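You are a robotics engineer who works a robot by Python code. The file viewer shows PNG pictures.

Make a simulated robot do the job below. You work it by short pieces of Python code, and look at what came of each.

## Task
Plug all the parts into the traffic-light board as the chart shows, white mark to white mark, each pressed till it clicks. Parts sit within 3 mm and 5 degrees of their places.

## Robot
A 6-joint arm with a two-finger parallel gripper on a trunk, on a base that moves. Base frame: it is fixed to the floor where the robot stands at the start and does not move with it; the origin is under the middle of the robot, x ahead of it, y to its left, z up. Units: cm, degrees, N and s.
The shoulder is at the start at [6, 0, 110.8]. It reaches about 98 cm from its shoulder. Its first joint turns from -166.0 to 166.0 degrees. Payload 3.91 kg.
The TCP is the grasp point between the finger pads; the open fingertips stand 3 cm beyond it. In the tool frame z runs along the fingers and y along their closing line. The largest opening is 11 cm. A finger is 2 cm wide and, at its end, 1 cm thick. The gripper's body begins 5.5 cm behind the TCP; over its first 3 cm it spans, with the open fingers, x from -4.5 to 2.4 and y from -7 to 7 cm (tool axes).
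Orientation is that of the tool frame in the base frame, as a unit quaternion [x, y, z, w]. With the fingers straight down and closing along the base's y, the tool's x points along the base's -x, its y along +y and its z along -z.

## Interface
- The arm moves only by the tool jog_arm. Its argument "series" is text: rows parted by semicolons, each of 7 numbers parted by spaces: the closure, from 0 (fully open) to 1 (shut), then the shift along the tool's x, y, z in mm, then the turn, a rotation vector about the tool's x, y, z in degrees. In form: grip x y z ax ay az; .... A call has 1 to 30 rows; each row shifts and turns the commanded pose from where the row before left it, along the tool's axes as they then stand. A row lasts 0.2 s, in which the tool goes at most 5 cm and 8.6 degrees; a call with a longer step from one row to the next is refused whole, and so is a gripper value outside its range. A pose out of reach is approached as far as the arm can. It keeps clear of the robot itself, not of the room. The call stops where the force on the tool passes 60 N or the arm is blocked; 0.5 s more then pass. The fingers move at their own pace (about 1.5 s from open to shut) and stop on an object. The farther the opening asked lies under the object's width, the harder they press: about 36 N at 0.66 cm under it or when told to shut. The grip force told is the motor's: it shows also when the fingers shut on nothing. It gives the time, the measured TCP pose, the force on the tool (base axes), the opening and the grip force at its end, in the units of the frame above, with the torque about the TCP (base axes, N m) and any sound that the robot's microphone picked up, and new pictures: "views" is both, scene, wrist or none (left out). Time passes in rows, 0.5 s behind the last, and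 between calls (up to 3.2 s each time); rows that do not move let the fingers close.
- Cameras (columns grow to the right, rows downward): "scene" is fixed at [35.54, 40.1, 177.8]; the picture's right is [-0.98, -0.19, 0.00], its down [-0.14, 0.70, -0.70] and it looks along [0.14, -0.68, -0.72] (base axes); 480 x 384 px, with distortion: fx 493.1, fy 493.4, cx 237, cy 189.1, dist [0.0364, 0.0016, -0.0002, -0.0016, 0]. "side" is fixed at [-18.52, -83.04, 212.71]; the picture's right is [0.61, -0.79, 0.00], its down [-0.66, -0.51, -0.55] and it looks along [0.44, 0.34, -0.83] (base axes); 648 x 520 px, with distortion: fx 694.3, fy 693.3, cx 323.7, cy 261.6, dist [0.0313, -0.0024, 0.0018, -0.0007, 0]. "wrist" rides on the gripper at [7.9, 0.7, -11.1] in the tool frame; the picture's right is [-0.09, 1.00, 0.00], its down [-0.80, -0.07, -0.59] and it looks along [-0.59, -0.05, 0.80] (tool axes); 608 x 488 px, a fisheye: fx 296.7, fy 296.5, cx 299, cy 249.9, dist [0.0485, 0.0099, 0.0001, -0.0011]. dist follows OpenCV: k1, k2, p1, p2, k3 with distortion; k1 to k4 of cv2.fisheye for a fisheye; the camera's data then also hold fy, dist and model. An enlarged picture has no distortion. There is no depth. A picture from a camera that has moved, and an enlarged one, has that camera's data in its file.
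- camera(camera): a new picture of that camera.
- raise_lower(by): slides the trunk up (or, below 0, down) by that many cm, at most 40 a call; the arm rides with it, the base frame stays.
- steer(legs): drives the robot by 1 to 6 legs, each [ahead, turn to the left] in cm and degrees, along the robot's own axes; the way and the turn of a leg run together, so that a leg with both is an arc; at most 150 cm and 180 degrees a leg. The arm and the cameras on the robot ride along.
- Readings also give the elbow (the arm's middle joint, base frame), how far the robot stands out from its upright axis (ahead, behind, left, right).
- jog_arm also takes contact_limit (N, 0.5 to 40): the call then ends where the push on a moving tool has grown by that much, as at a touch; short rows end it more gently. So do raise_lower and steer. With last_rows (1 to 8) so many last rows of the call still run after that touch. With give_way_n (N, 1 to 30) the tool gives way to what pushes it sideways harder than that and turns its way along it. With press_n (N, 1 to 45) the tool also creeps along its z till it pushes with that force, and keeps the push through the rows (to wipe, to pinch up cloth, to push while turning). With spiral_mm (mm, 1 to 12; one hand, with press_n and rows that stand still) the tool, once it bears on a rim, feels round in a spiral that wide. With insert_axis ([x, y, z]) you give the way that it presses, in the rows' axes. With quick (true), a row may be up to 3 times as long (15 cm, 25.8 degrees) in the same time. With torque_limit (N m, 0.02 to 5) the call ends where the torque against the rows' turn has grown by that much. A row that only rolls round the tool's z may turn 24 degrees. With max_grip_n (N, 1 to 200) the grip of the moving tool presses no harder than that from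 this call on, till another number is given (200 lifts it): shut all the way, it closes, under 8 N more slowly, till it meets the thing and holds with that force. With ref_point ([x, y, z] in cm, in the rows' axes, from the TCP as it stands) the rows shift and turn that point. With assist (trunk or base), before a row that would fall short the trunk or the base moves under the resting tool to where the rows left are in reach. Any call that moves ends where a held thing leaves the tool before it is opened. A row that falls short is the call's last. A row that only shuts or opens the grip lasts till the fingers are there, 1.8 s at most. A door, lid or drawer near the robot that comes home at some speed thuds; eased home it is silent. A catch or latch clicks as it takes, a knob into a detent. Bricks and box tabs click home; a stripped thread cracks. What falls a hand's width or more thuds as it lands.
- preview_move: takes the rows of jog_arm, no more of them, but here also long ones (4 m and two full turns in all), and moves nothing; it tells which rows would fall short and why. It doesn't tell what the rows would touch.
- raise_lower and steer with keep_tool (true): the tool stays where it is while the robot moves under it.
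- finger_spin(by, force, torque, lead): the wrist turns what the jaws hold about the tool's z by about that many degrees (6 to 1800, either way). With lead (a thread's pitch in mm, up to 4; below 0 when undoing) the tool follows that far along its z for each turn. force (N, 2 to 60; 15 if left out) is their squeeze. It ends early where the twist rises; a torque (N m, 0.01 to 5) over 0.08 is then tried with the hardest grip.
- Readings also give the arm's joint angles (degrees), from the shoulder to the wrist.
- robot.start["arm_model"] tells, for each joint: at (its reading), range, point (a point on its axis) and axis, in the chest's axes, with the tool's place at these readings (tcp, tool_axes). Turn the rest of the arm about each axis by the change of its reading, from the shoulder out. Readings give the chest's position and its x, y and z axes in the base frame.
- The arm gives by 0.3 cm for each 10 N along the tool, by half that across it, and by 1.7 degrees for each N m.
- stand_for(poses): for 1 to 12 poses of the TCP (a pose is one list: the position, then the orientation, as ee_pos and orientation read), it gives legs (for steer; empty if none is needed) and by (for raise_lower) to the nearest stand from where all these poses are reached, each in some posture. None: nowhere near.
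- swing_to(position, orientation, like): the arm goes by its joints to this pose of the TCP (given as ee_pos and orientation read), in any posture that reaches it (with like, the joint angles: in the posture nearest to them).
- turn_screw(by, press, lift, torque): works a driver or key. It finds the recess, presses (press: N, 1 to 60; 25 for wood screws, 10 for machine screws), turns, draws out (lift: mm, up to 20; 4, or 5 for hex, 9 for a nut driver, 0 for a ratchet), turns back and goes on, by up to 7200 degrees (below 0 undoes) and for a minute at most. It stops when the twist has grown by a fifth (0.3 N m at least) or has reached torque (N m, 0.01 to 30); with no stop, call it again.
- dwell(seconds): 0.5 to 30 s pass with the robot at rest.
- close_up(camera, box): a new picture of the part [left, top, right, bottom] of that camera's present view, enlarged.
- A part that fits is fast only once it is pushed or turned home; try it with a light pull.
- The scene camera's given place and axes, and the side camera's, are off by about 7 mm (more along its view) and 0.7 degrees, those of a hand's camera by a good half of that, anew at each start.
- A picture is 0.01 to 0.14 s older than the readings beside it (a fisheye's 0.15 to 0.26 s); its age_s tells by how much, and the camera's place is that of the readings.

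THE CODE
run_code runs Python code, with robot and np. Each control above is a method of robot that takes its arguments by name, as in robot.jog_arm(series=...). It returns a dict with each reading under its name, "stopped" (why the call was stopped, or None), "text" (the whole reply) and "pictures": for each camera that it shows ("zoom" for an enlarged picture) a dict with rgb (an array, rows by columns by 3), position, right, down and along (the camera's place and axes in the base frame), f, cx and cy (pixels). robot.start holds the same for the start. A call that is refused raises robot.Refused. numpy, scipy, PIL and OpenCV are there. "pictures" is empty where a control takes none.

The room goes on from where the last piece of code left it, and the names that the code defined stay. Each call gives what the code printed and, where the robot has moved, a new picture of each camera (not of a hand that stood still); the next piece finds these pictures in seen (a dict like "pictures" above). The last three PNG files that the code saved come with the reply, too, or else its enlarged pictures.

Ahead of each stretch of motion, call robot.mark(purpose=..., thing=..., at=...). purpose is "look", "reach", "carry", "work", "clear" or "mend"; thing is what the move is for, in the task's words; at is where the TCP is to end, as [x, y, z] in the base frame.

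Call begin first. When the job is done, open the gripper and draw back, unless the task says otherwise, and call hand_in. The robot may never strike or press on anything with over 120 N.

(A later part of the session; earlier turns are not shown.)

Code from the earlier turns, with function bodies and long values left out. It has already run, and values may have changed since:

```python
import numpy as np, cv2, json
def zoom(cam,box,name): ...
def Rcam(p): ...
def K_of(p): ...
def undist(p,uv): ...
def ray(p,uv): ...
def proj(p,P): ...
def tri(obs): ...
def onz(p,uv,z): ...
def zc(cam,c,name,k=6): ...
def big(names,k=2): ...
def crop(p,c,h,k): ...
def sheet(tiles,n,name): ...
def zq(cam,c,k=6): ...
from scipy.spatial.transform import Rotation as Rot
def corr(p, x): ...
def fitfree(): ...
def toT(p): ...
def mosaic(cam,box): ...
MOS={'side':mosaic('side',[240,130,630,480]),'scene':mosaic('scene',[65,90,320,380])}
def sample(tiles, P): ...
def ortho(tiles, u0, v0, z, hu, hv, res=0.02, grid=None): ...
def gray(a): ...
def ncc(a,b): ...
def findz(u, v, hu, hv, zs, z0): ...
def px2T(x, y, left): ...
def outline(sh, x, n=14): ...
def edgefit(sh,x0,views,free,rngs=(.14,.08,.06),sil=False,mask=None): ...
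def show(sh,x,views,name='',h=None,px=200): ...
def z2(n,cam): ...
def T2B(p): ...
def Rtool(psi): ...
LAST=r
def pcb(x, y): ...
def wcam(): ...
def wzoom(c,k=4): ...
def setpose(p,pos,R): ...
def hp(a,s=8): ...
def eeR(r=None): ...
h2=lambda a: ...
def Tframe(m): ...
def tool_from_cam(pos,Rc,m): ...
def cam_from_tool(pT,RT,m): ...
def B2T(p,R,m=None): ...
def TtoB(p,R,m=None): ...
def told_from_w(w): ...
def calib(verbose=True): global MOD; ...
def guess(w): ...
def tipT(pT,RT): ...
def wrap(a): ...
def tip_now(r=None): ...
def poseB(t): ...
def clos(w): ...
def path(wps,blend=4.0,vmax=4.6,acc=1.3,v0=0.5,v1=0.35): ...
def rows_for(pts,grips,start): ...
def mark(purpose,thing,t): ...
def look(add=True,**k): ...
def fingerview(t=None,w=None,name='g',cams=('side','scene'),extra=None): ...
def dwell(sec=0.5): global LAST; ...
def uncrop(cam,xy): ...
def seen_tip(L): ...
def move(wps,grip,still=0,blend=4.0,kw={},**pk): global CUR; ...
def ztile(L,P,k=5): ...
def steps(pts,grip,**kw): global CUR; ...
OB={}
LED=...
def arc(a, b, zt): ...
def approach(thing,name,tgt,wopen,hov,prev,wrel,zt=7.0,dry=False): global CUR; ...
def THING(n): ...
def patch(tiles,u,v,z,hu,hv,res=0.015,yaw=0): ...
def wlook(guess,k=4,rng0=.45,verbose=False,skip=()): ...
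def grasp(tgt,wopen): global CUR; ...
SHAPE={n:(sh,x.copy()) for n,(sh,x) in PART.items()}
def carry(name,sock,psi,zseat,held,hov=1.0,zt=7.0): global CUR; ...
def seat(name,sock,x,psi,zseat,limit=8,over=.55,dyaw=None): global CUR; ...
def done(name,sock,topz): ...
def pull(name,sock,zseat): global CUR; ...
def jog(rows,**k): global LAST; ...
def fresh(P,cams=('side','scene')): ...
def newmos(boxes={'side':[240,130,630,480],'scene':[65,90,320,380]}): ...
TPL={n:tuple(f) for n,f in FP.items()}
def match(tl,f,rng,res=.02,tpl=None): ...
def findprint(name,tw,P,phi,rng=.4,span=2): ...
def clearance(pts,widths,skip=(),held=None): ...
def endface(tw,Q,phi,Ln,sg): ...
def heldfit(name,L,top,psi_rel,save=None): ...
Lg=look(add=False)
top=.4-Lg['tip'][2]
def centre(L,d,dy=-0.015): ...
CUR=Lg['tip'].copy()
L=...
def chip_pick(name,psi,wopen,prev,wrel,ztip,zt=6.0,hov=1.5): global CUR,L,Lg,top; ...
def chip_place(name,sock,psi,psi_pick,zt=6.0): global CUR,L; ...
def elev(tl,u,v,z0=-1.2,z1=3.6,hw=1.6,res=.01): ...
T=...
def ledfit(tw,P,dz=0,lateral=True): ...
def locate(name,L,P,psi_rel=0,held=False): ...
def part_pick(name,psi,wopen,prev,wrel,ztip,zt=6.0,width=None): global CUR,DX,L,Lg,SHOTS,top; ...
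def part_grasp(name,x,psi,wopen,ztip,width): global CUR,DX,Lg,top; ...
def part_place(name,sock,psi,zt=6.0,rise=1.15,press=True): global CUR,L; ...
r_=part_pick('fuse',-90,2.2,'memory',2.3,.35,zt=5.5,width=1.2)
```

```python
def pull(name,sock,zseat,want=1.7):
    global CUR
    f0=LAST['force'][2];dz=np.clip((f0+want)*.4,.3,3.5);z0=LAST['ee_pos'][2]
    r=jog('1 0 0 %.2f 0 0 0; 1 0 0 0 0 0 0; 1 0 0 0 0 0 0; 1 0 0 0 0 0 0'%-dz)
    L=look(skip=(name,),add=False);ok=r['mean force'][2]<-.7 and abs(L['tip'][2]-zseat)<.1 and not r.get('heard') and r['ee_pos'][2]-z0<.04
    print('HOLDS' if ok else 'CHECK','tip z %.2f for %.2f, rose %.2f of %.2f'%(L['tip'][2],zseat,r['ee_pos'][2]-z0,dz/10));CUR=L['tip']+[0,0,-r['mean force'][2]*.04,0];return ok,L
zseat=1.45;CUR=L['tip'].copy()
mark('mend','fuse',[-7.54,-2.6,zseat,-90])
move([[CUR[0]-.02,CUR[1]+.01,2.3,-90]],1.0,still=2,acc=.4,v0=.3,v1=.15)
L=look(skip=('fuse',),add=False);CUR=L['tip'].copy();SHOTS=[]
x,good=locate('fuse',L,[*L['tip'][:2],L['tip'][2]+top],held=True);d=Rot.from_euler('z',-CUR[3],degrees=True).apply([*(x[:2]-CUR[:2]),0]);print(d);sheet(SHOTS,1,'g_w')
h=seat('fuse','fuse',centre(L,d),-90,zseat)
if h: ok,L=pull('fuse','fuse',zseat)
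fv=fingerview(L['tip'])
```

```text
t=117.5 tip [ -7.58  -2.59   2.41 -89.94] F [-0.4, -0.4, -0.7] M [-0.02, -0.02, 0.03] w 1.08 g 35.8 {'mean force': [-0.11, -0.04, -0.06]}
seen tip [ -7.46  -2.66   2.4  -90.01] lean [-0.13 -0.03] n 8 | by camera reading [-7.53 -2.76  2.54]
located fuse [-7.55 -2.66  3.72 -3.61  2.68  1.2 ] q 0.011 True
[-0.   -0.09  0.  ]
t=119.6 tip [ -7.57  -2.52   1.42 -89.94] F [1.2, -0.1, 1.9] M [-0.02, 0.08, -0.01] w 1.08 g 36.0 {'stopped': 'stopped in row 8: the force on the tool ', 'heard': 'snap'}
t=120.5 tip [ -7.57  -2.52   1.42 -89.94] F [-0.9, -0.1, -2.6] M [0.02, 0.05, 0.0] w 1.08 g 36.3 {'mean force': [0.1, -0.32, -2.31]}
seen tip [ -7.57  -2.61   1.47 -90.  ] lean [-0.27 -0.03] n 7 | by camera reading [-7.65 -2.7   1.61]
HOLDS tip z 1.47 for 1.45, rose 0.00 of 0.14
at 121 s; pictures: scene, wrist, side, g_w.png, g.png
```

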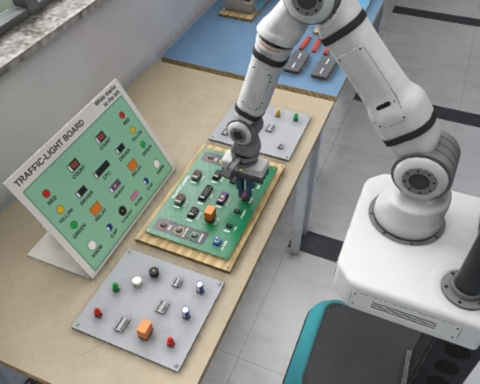

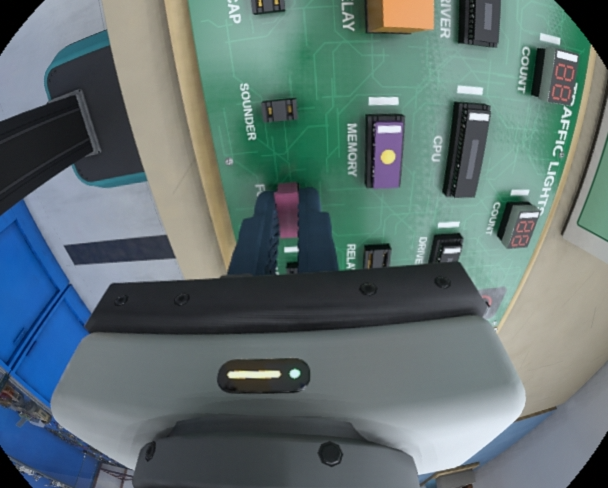

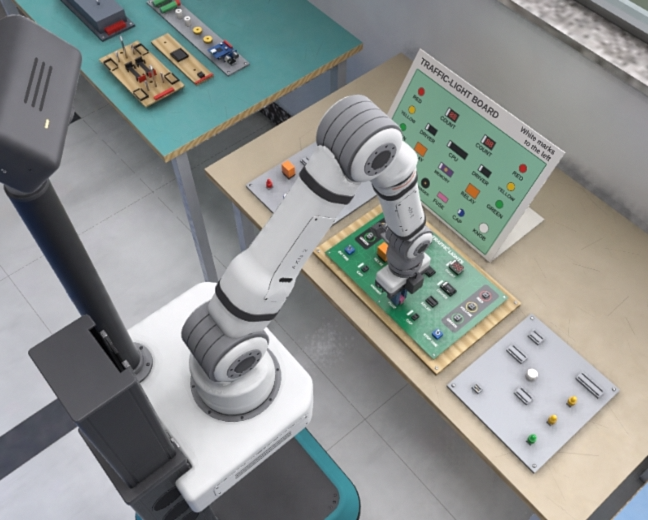

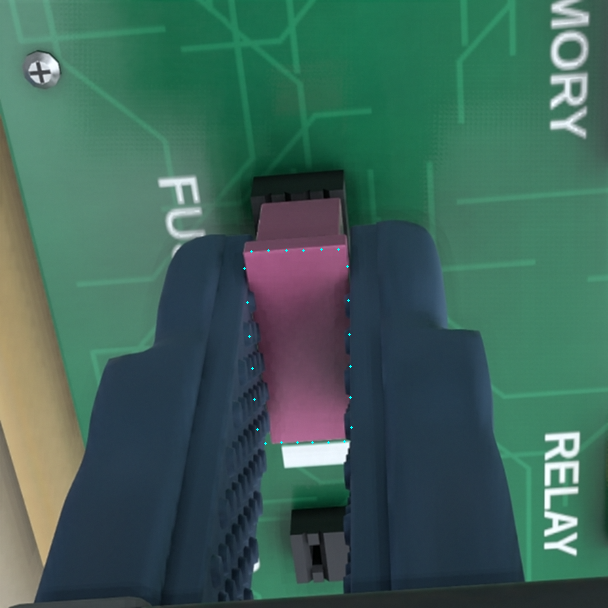

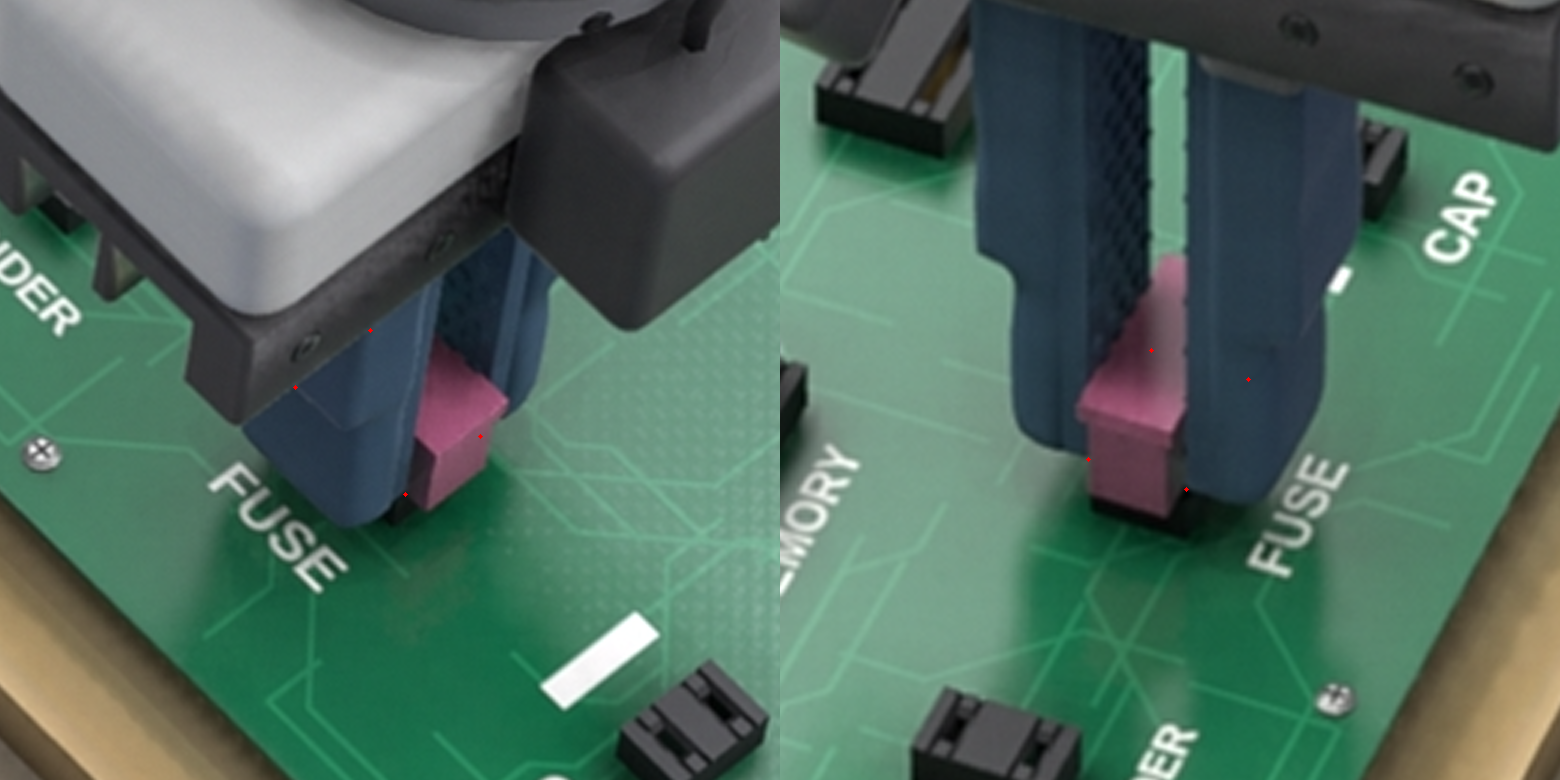

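```python
done('fuse','fuse',2.77)
r_=part_pick('greenB',-90,2.5,'fuse',2.0,.35,zt=5.5,width=1.48);print(r_)
```

```text
clearance (2.44, 's_memory', array([ -7.6,  -2.6,   1.6, -90. ])) rows 13
t=121.3 tip [ -7.66  -2.56   1.66 -89.94] F [-0.3, -0.6, 0.3] M [-0.01, -0.01, -0.01] w 1.98 g 0.1 {'mean force': [0.18, -0.31, -0.7]}
t=124.4 tip [ -9.15 -41.29   3.2  -90.11] F [0.4, 0.5, -0.8] M [0.01, 0.0, -0.03] w 2.47 g 0.0 {'mean force': [0.04, -0.11, -0.12]}
[('TR_d', 0.89, 0.01), ('hB2', 0.96, 0.001), ('hB4', 0.96, 0.009)]
seen tip [ -9.01 -41.43   3.02 -90.02] lean [-0.17 -0.11] n 3 | by camera reading [ -9.08 -41.57   3.17]
miss [-0.03 -0.03 -0.03 -0.02]
located greenB [ -8.98 -41.34   2.45   1.48] q -0.049 True
t=126.6 tip [ -9.01 -41.16   0.46 -90.11] F [-1.0, -0.6, -0.1] M [0.01, 0.0, 0.03] w 1.36 g 35.6 {'mean force': [-0.27, 0.21, -0.16]}
[('TR_d', 0.88, 0.005), ('hB2', 0.97, 0.004), ('hB4', 0.98, 0.01)]
seen tip [ -8.9  -41.29   0.33 -90.05] lean [-0.13 -0.13] n 3 | by camera reading [ -9.01 -41.37   0.52]
located greenB [ -8.9  -41.32   2.46   1.48] q -0.060 True
top 2.1276958556149075 off the pads [0.03 0.  ]
True
at 127 s; pictures: scene, wrist, side, g_w.png
```

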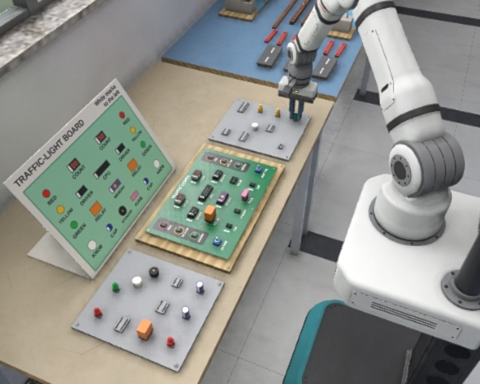

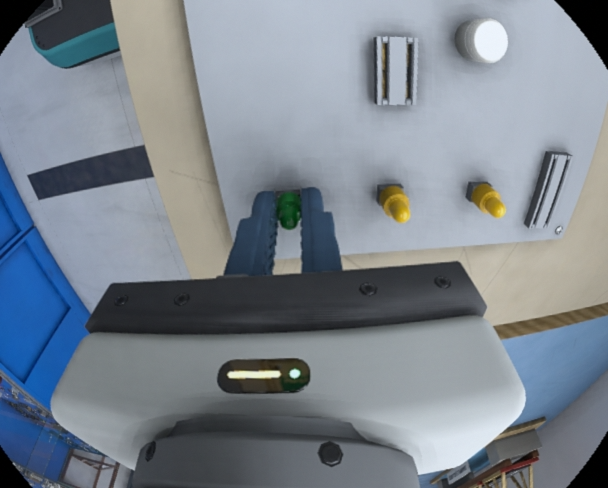

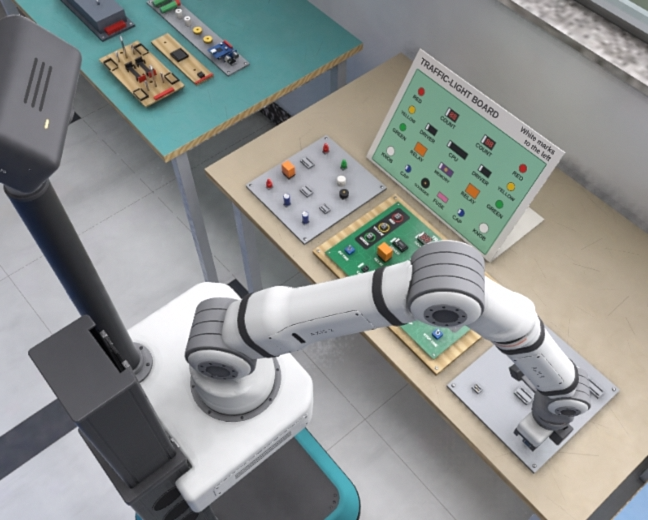

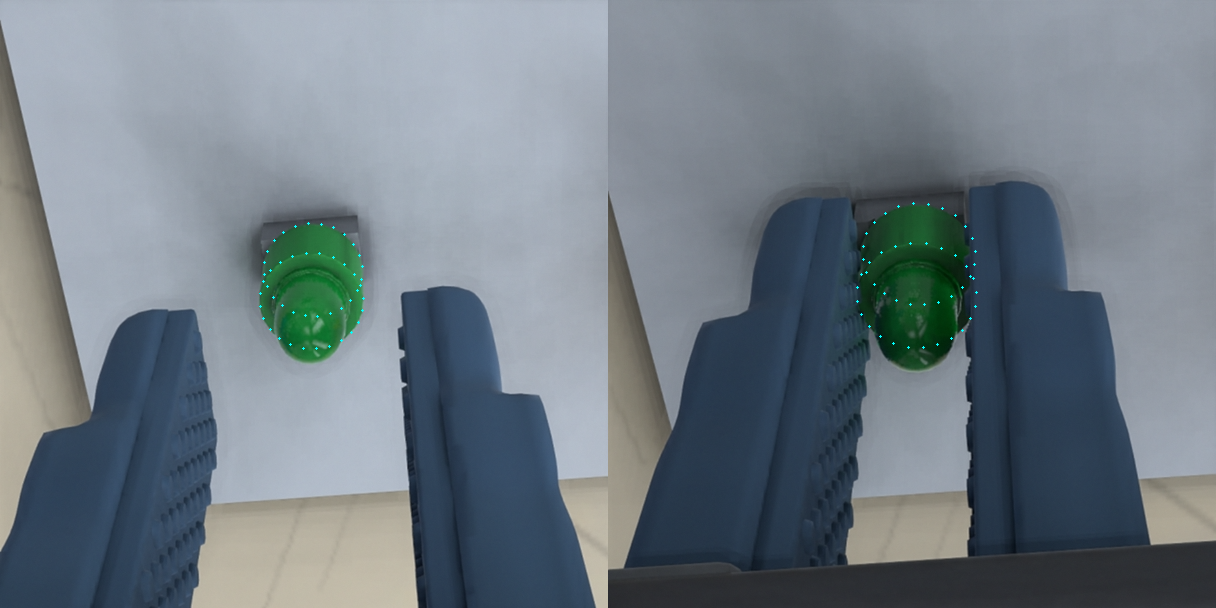

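```python
pull.__defaults__=(1.4,)
print(part_place('greenB','greenR',-90,zt=5.2,rise=1.17))
```

```text
clearance (2.4, 's_yellowR', array([ -0.8, -14. ,   2.5, -90. ])) rows 12
t=129.5 tip [ -0.9  -13.91   2.65 -90.11] F [-0.3, 0.9, 0.5] M [-0.01, -0.05, 0.0] w 1.36 g 35.1 {'mean force': [0.16, 0.26, -0.29]}
seen tip [ -0.83 -13.95   2.53 -90.04] lean [-0.15 -0.1 ] n 10 | by camera reading [ -0.93 -13.94   2.67]
miss [-0.06  0.02  0.03 -0.04]
located greenB [ -0.81 -13.98   4.65   1.48] q -0.062 True
off the pads now [0.03 0.02]
t=131.7 tip [ -0.91 -13.8    1.54 -90.11] F [-0.7, 3.4, 2.8] M [0.1, -0.07, -0.02] w 1.36 g 35.7 {'stopped': 'stopped in row 8: the force on the tool ', 'heard': 'snap'}
t=132.6 tip [ -0.91 -13.8    1.54 -90.11] F [-0.3, 3.8, -1.0] M [0.05, -0.08, -0.01] w 1.36 g 36.4 {'mean force': [-0.59, 2.57, -1.41]}
seen tip [ -0.78 -13.9    1.49 -90.  ] lean [-0.13  0.08] n 10 | by camera reading [ -0.85 -13.96   1.57]
HOLDS tip z 1.49 for 1.49, rose 0.00 of 0.17
True
at 133 s; pictures: scene, wrist, side, g_w.png, g.png
```

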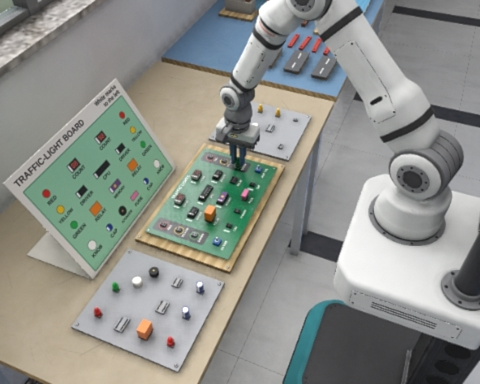

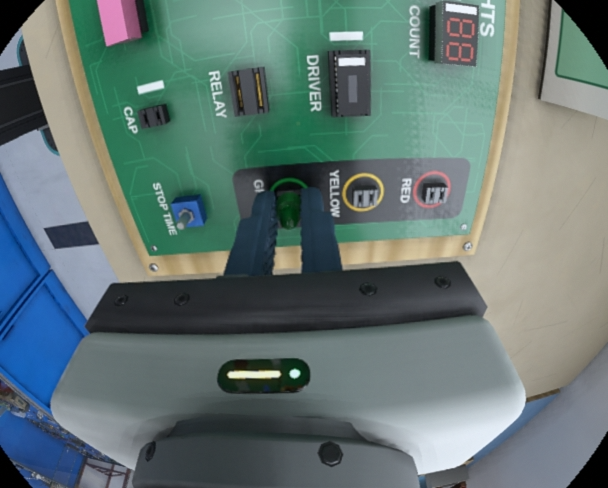

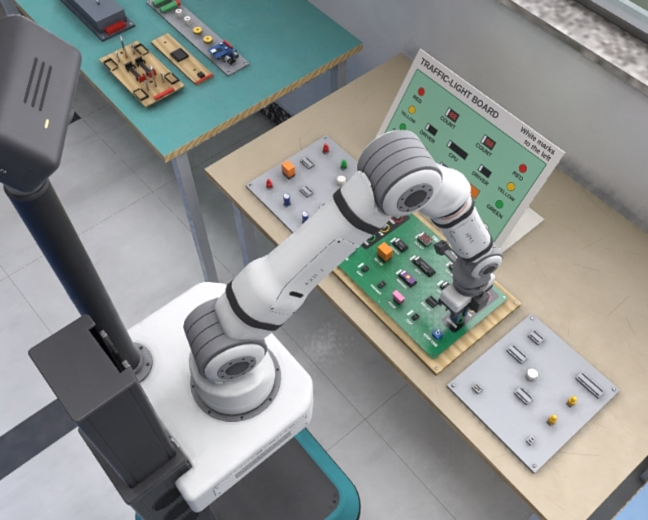

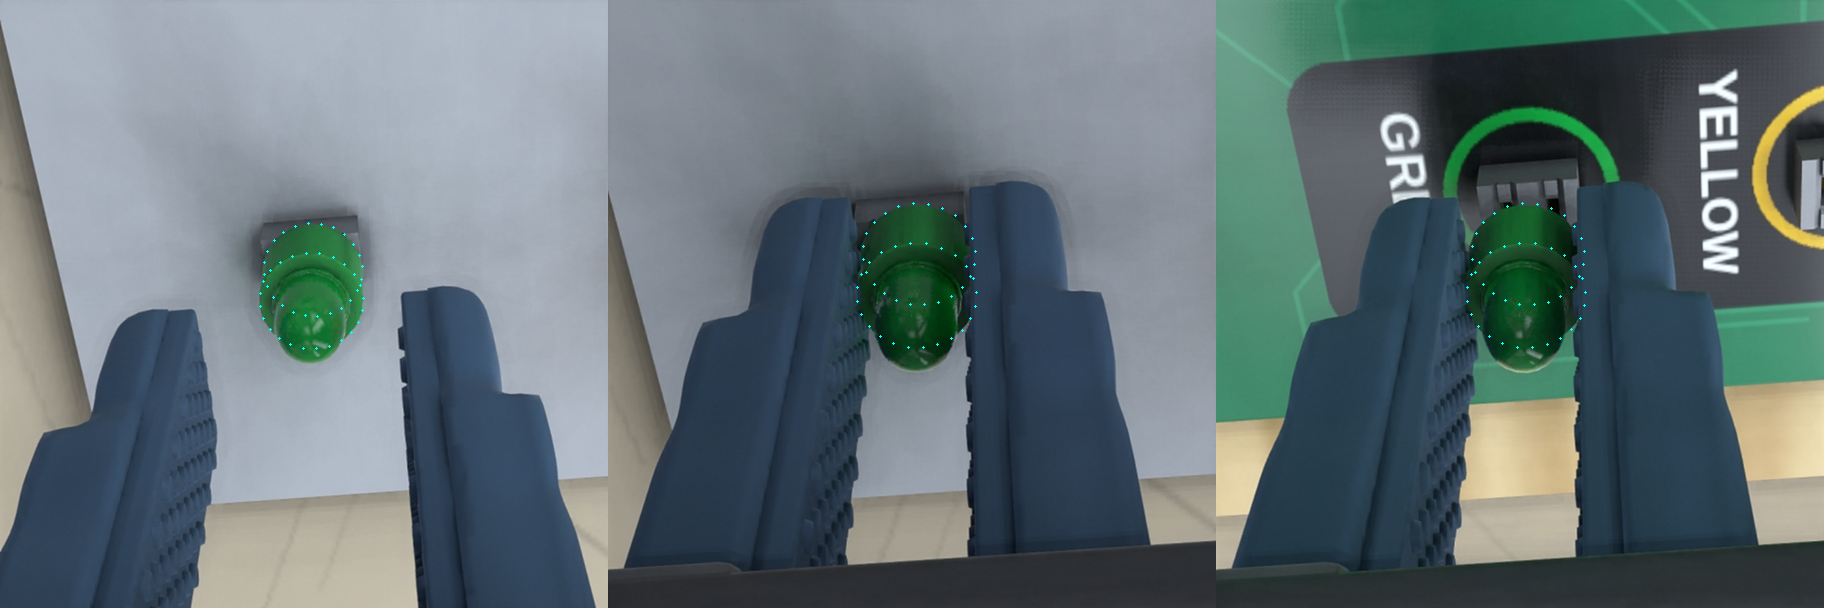

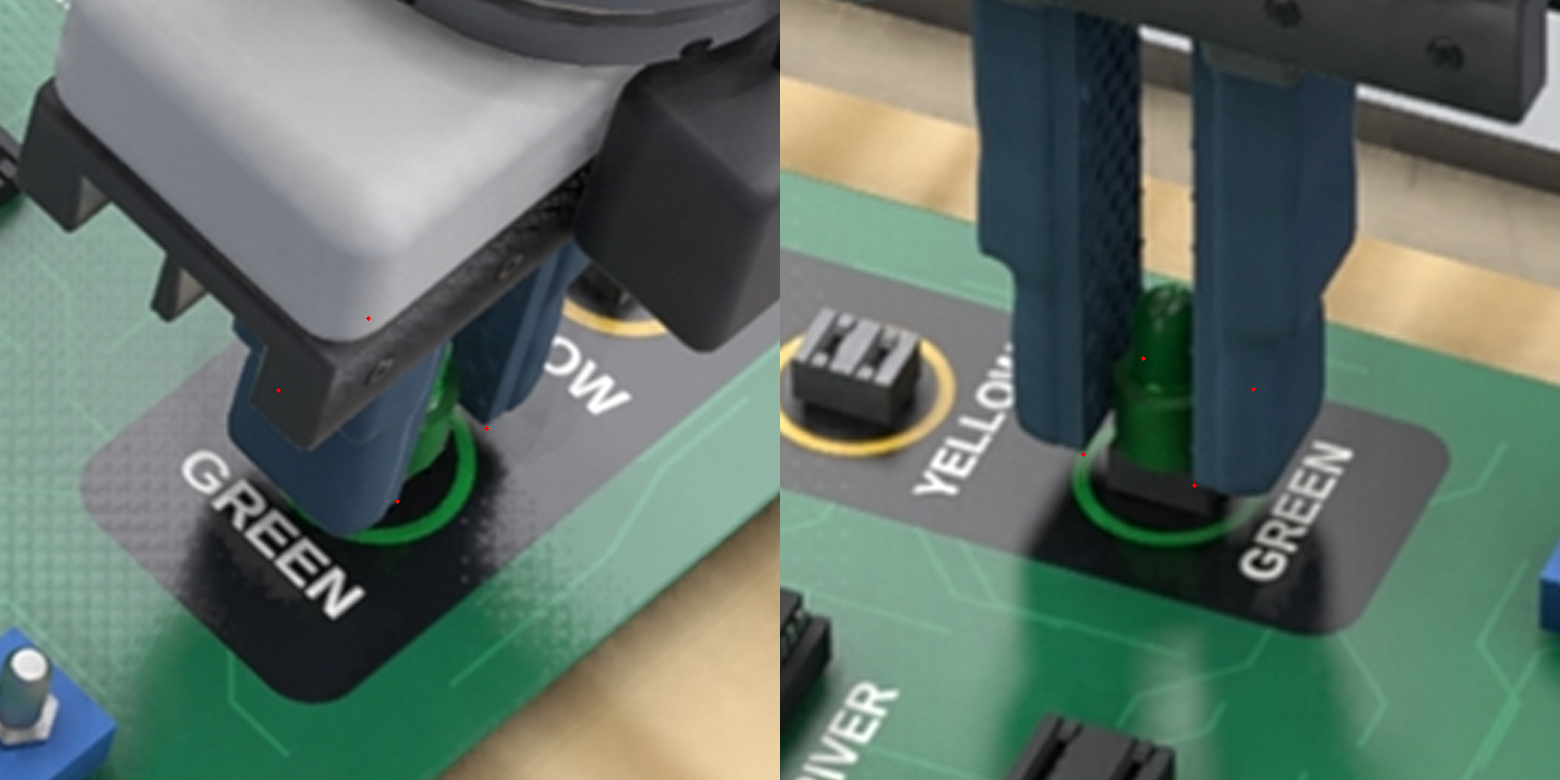

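```python
_ledfit=ledfit
def ledfit(tw,P,dz=0,lateral=True):
    Q,q=_ledfit(tw,P,dz,lateral)
    if Q is not None:
        d=Q-tw['position'][:2];Q=Q+d/np.linalg.norm(d)*.04
    return Q,q
if part_pick('yellowB',-90,2.5,'greenB',2.3,.35,zt=5.5,width=1.48): print(part_place('yellowB','yellowR',-90,zt=5.5,rise=1.17))
```

```text
clearance (1.6, 's_yellowR', array([ -0.8, -13.9,   1.5, -90. ])) rows 11
t=133.4 tip [ -0.77 -13.9    1.53 -90.11] F [1.0, -0.5, -0.3] M [-0.01, 0.0, -0.02] w 2.36 g 0.1 {'mean force': [-0.18, 1.16, -0.79]}
t=136.1 tip [ -2.94 -41.35   3.19 -90.11] F [1.1, 0.1, 0.7] M [0.02, 0.01, -0.01] w 2.54 g 0.0 {'mean force': [0.08, -0.23, 0.09]}
[('TR_c', 0.74, 0.005), ('TR_d', 0.92, 0.008), ('hB2', 0.99, 0.004), ('hB4', 0.81, 0.007)]
seen tip [ -2.94 -41.46   3.1  -89.96] lean [ 0.03 -0.1 ] n 4 | by camera reading [ -2.98 -41.5    3.18]
miss [ 0.05 -0.06  0.05  0.04]
located yellowB [ -2.98 -41.38   2.45   1.48] q -0.033 True
t=138.3 tip [ -3.12 -41.23   0.37 -90.11] F [0.7, 0.6, 0.4] M [0.03, -0.01, 0.01] w 1.35 g 35.7 {'mean force': [0.0, -0.06, -0.24]}
[('TR_c', 0.73, 0.004), ('TR_d', 0.89, 0.007), ('hB2', 0.99, 0.003), ('hB4', 0.85, 0.006)]
seen tip [ -2.91 -41.35   0.34 -89.96] lean [ 0.04 -0.14] n 4 | by camera reading [ -3.06 -41.44   0.48]
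located yellowB [ -2.93 -41.39   2.45   1.48] q -0.037 True
top 2.1093660646668666 off the pads [ 0.03 -0.02]
clearance (1.97, 'greenB', array([  3.6, -14. ,   2.5, -90. ])) rows 12
t=141.3 tip [  3.44 -13.94   2.62 -90.11] F [-0.3, 0.0, 0.7] M [-0.02, 0.0, 0.05] w 1.35 g 35.5 {'mean force': [0.05, -0.32, 0.07]}
seen tip [  3.56 -13.95   2.62 -89.97] lean [0.01 0.01] n 10 | by camera reading [  3.39 -14.03   2.67]
miss [-0.06  0.02  0.11  0.03]
located yellowB [  3.54 -13.99   4.73   1.48] q -0.032 True
off the pads now [ 0.04 -0.01]
t=143.6 tip [  3.56 -13.82   1.66 -90.11] F [0.0, 0.3, 1.8] M [0.01, 0.0, 0.03] w 1.35 g 36.0 {'stopped': 'stopped in row 9: the force on the tool ', 'heard': 'snap'}
t=144.5 tip [  3.56 -13.82   1.66 -90.11] F [-0.8, 0.2, -2.4] M [0.03, 0.02, 0.01] w 1.35 g 36.5 {'mean force': [-0.38, -0.13, -2.52]}
seen tip [  3.6  -13.94   1.51 -89.97] lean [-0.01  0.01] n 9 | by camera reading [  3.58 -13.89   1.53]
HOLDS tip z 1.51 for 1.51, rose 0.00 of 0.13
True
at 145 s; pictures: scene, wrist, side, g_w.png, g.png
```

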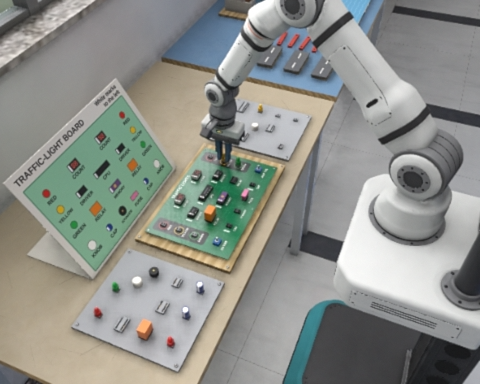

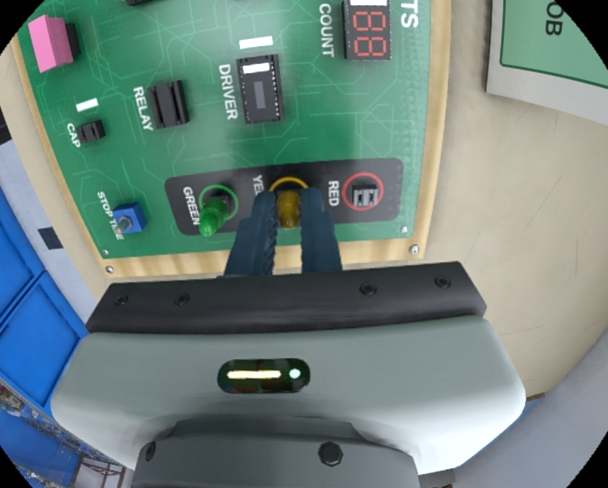

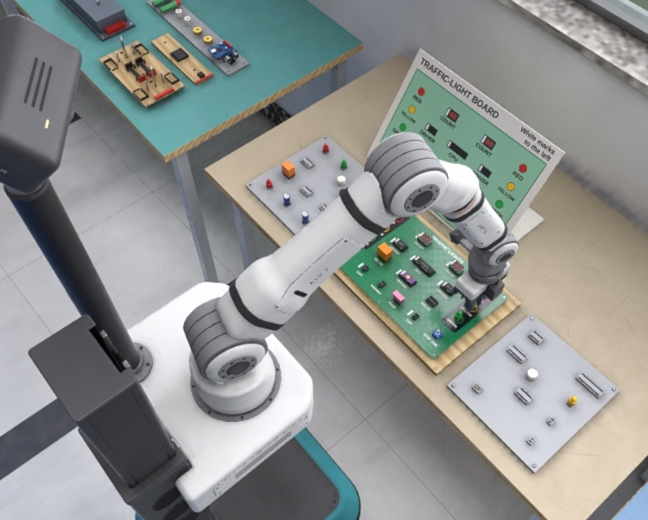

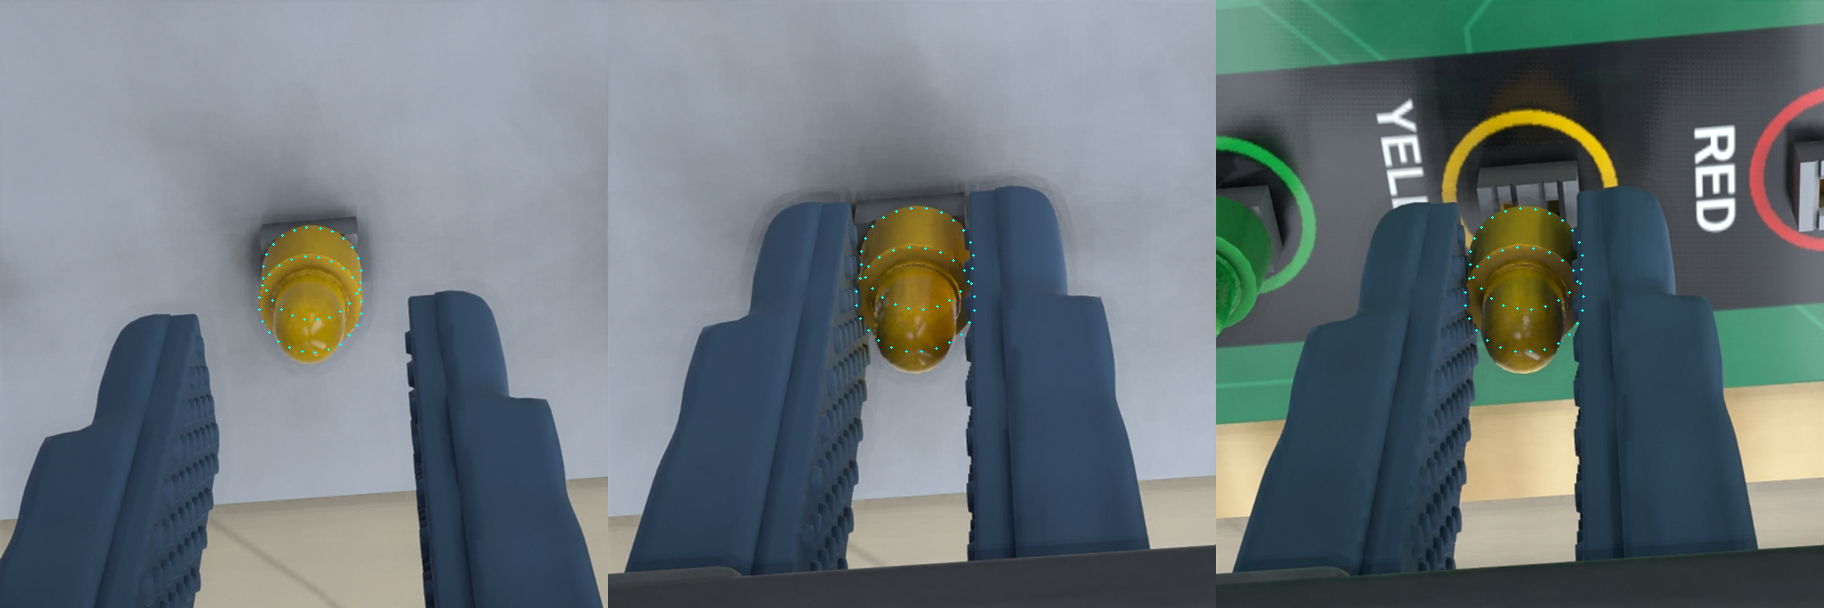

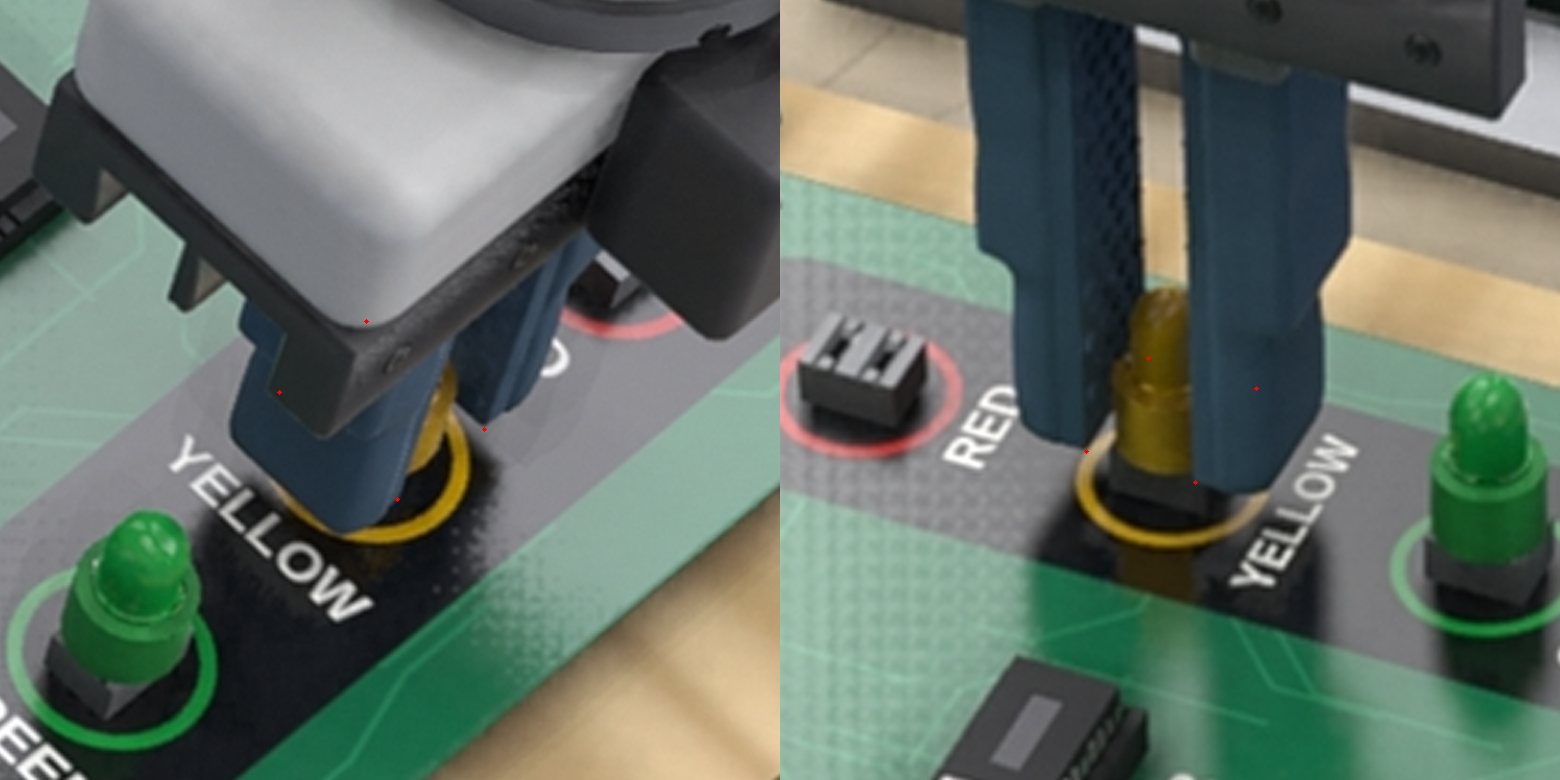

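```python
SHAPE['knobB']=('c',np.array([1.42,-32.55,1.1,1.95]));SHAPE['knobA']=('c',np.array([5.31,31.1,1.1,1.95]));OB['knobA'][4:]=OB['knobB'][4:]=[2.14,2.14]
r_=part_pick('knobB',-90,3.1,'yellowB',2.3,-.1,zt=5.5,width=2.14);print(r_)
```

```text
clearance (0.87, 'hB4', array([  1.4, -32.6,  -0.1, -90. ])) rows 9
t=145.3 tip [  3.67 -13.85   1.63 -90.11] F [0.1, -0.1, -0.8] M [0.02, 0.03, 0.03] w 2.38 g 0.1 {'mean force': [0.18, 0.32, -0.48]}
t=147.6 tip [  1.46 -32.58   1.72 -89.94] F [-0.2, 0.5, 0.3] M [-0.02, -0.01, 0.01] w 3.16 g 0.0 {'mean force': [0.11, -0.3, -0.15]}
[('TR_a', 0.97, 0.017), ('TR_b', 0.74, 0.007), ('hB1', 0.98, 0.008), ('hB3', 0.91, 0.015)]
seen tip [  1.53 -32.63   1.71 -89.9 ] lean [-0.04 -0.07] n 4 | by camera reading [  1.43 -32.74   1.7 ]
miss [ 0.11 -0.08  0.01  0.1 ]
located knobB [  1.39 -32.57   1.1    1.95] q 0.016 True
t=149.6 tip [  1.24 -32.42   0.   -89.94] F [0.1, 0.1, 0.3] M [-0.01, 0.04, -0.01] w 2.05 g 36.1 {'mean force': [0.33, 0.03, 0.21]}
[('TR_a', 0.98, 0.021), ('TR_b', 0.72, 0.008), ('hB1', 0.98, 0.011), ('hB3', 0.93, 0.015)]
seen tip [  1.33 -32.52  -0.1  -89.92] lean [-0.03 -0.09] n 4 | by camera reading [  1.25 -32.48   0.03]
located knobB [  1.33 -32.59   1.1    1.95] q 0.011 True
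top 1.2049252234915473 off the pads [ 0.08 -0.  ]
True
at 150 s; pictures: scene, wrist, side, g_w.png
```

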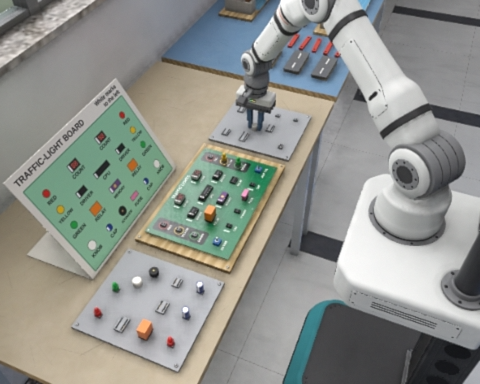

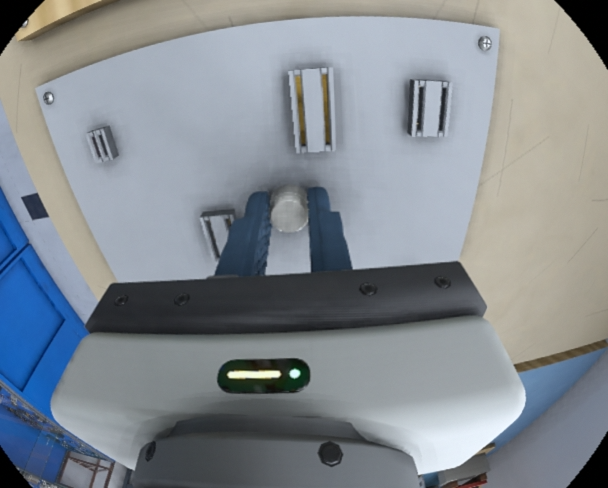

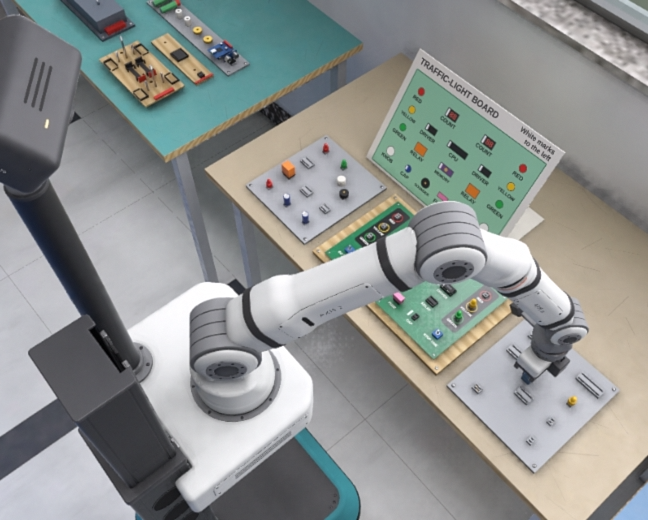

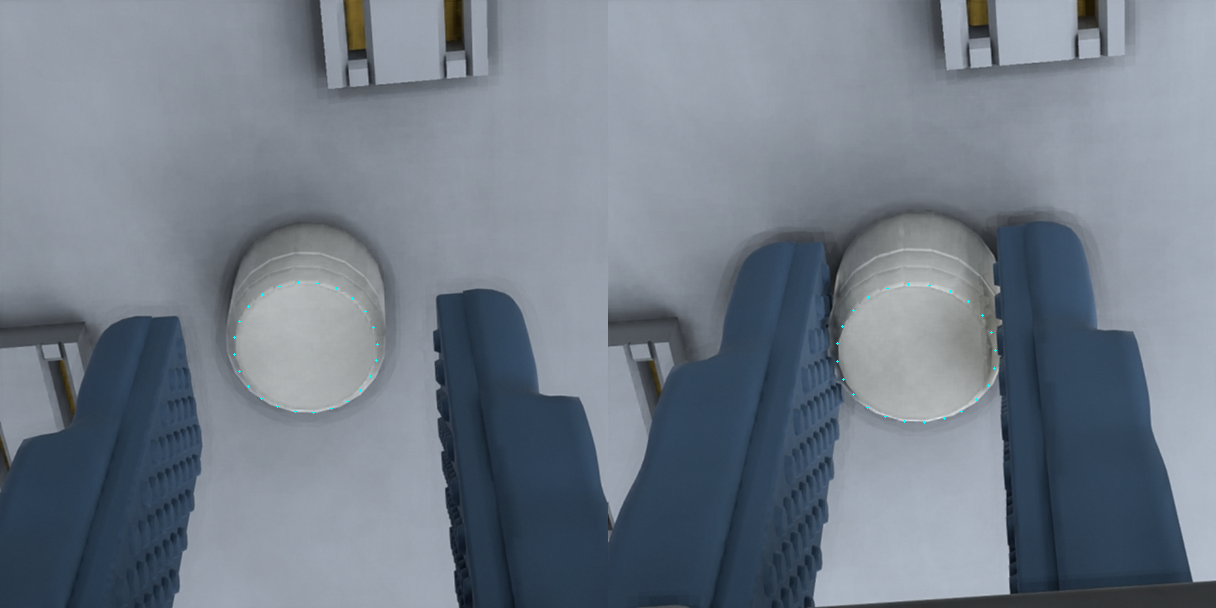

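```python
zseat=2.2
L=carry('knobB','knobR',-90,zseat,(1.07,1.07,-.5),hov=1.5,zt=6.0)
x,good=locate('knobB',L,[*L['tip'][:2],L['tip'][2]+top],held=True);d=Rot.from_euler('z',-CUR[3],degrees=True).apply([*(x[:2]-CUR[:2]),0]);print(d);sheet(SHOTS[-1:],1,'g_w')
assert abs(d[0]-DX[0])<.06
h=seat('knobB','knobR',centre(L,[.045]),-90,zseat,over=.7)
fv=fingerview()
```

```text
clearance (1.31, 'hB4', array([  1.3, -32.5,  -0.1, -89.9])) rows 10
t=152.1 tip [ -7.05 -13.79   3.88 -89.94] F [0.1, 0.1, 0.4] M [-0.02, 0.0, -0.02] w 2.05 g 36.0 {'mean force': [0.35, -0.2, 0.02]}
seen tip [ -7.02 -13.91   3.69 -89.99] lean [-0.11  0.09] n 10 | by camera reading [ -7.04 -13.95   3.89]
miss [-0.05  0.05 -0.01  0.01]
located knobB [ -7.04 -13.98   4.9    1.95] q 0.010 True
[ 0.08 -0.02  0.  ]
t=154.9 tip [ -7.04 -13.85   2.26 -89.94] F [-1.3, 1.1, 1.1] M [-0.01, -0.05, -0.01] w 2.05 g 35.9 {'stopped': 'stopped in row 11: the force on the tool', 'heard': 'snap'}
at 155 s; pictures: scene, wrist, side, g_w.png, g.png
```

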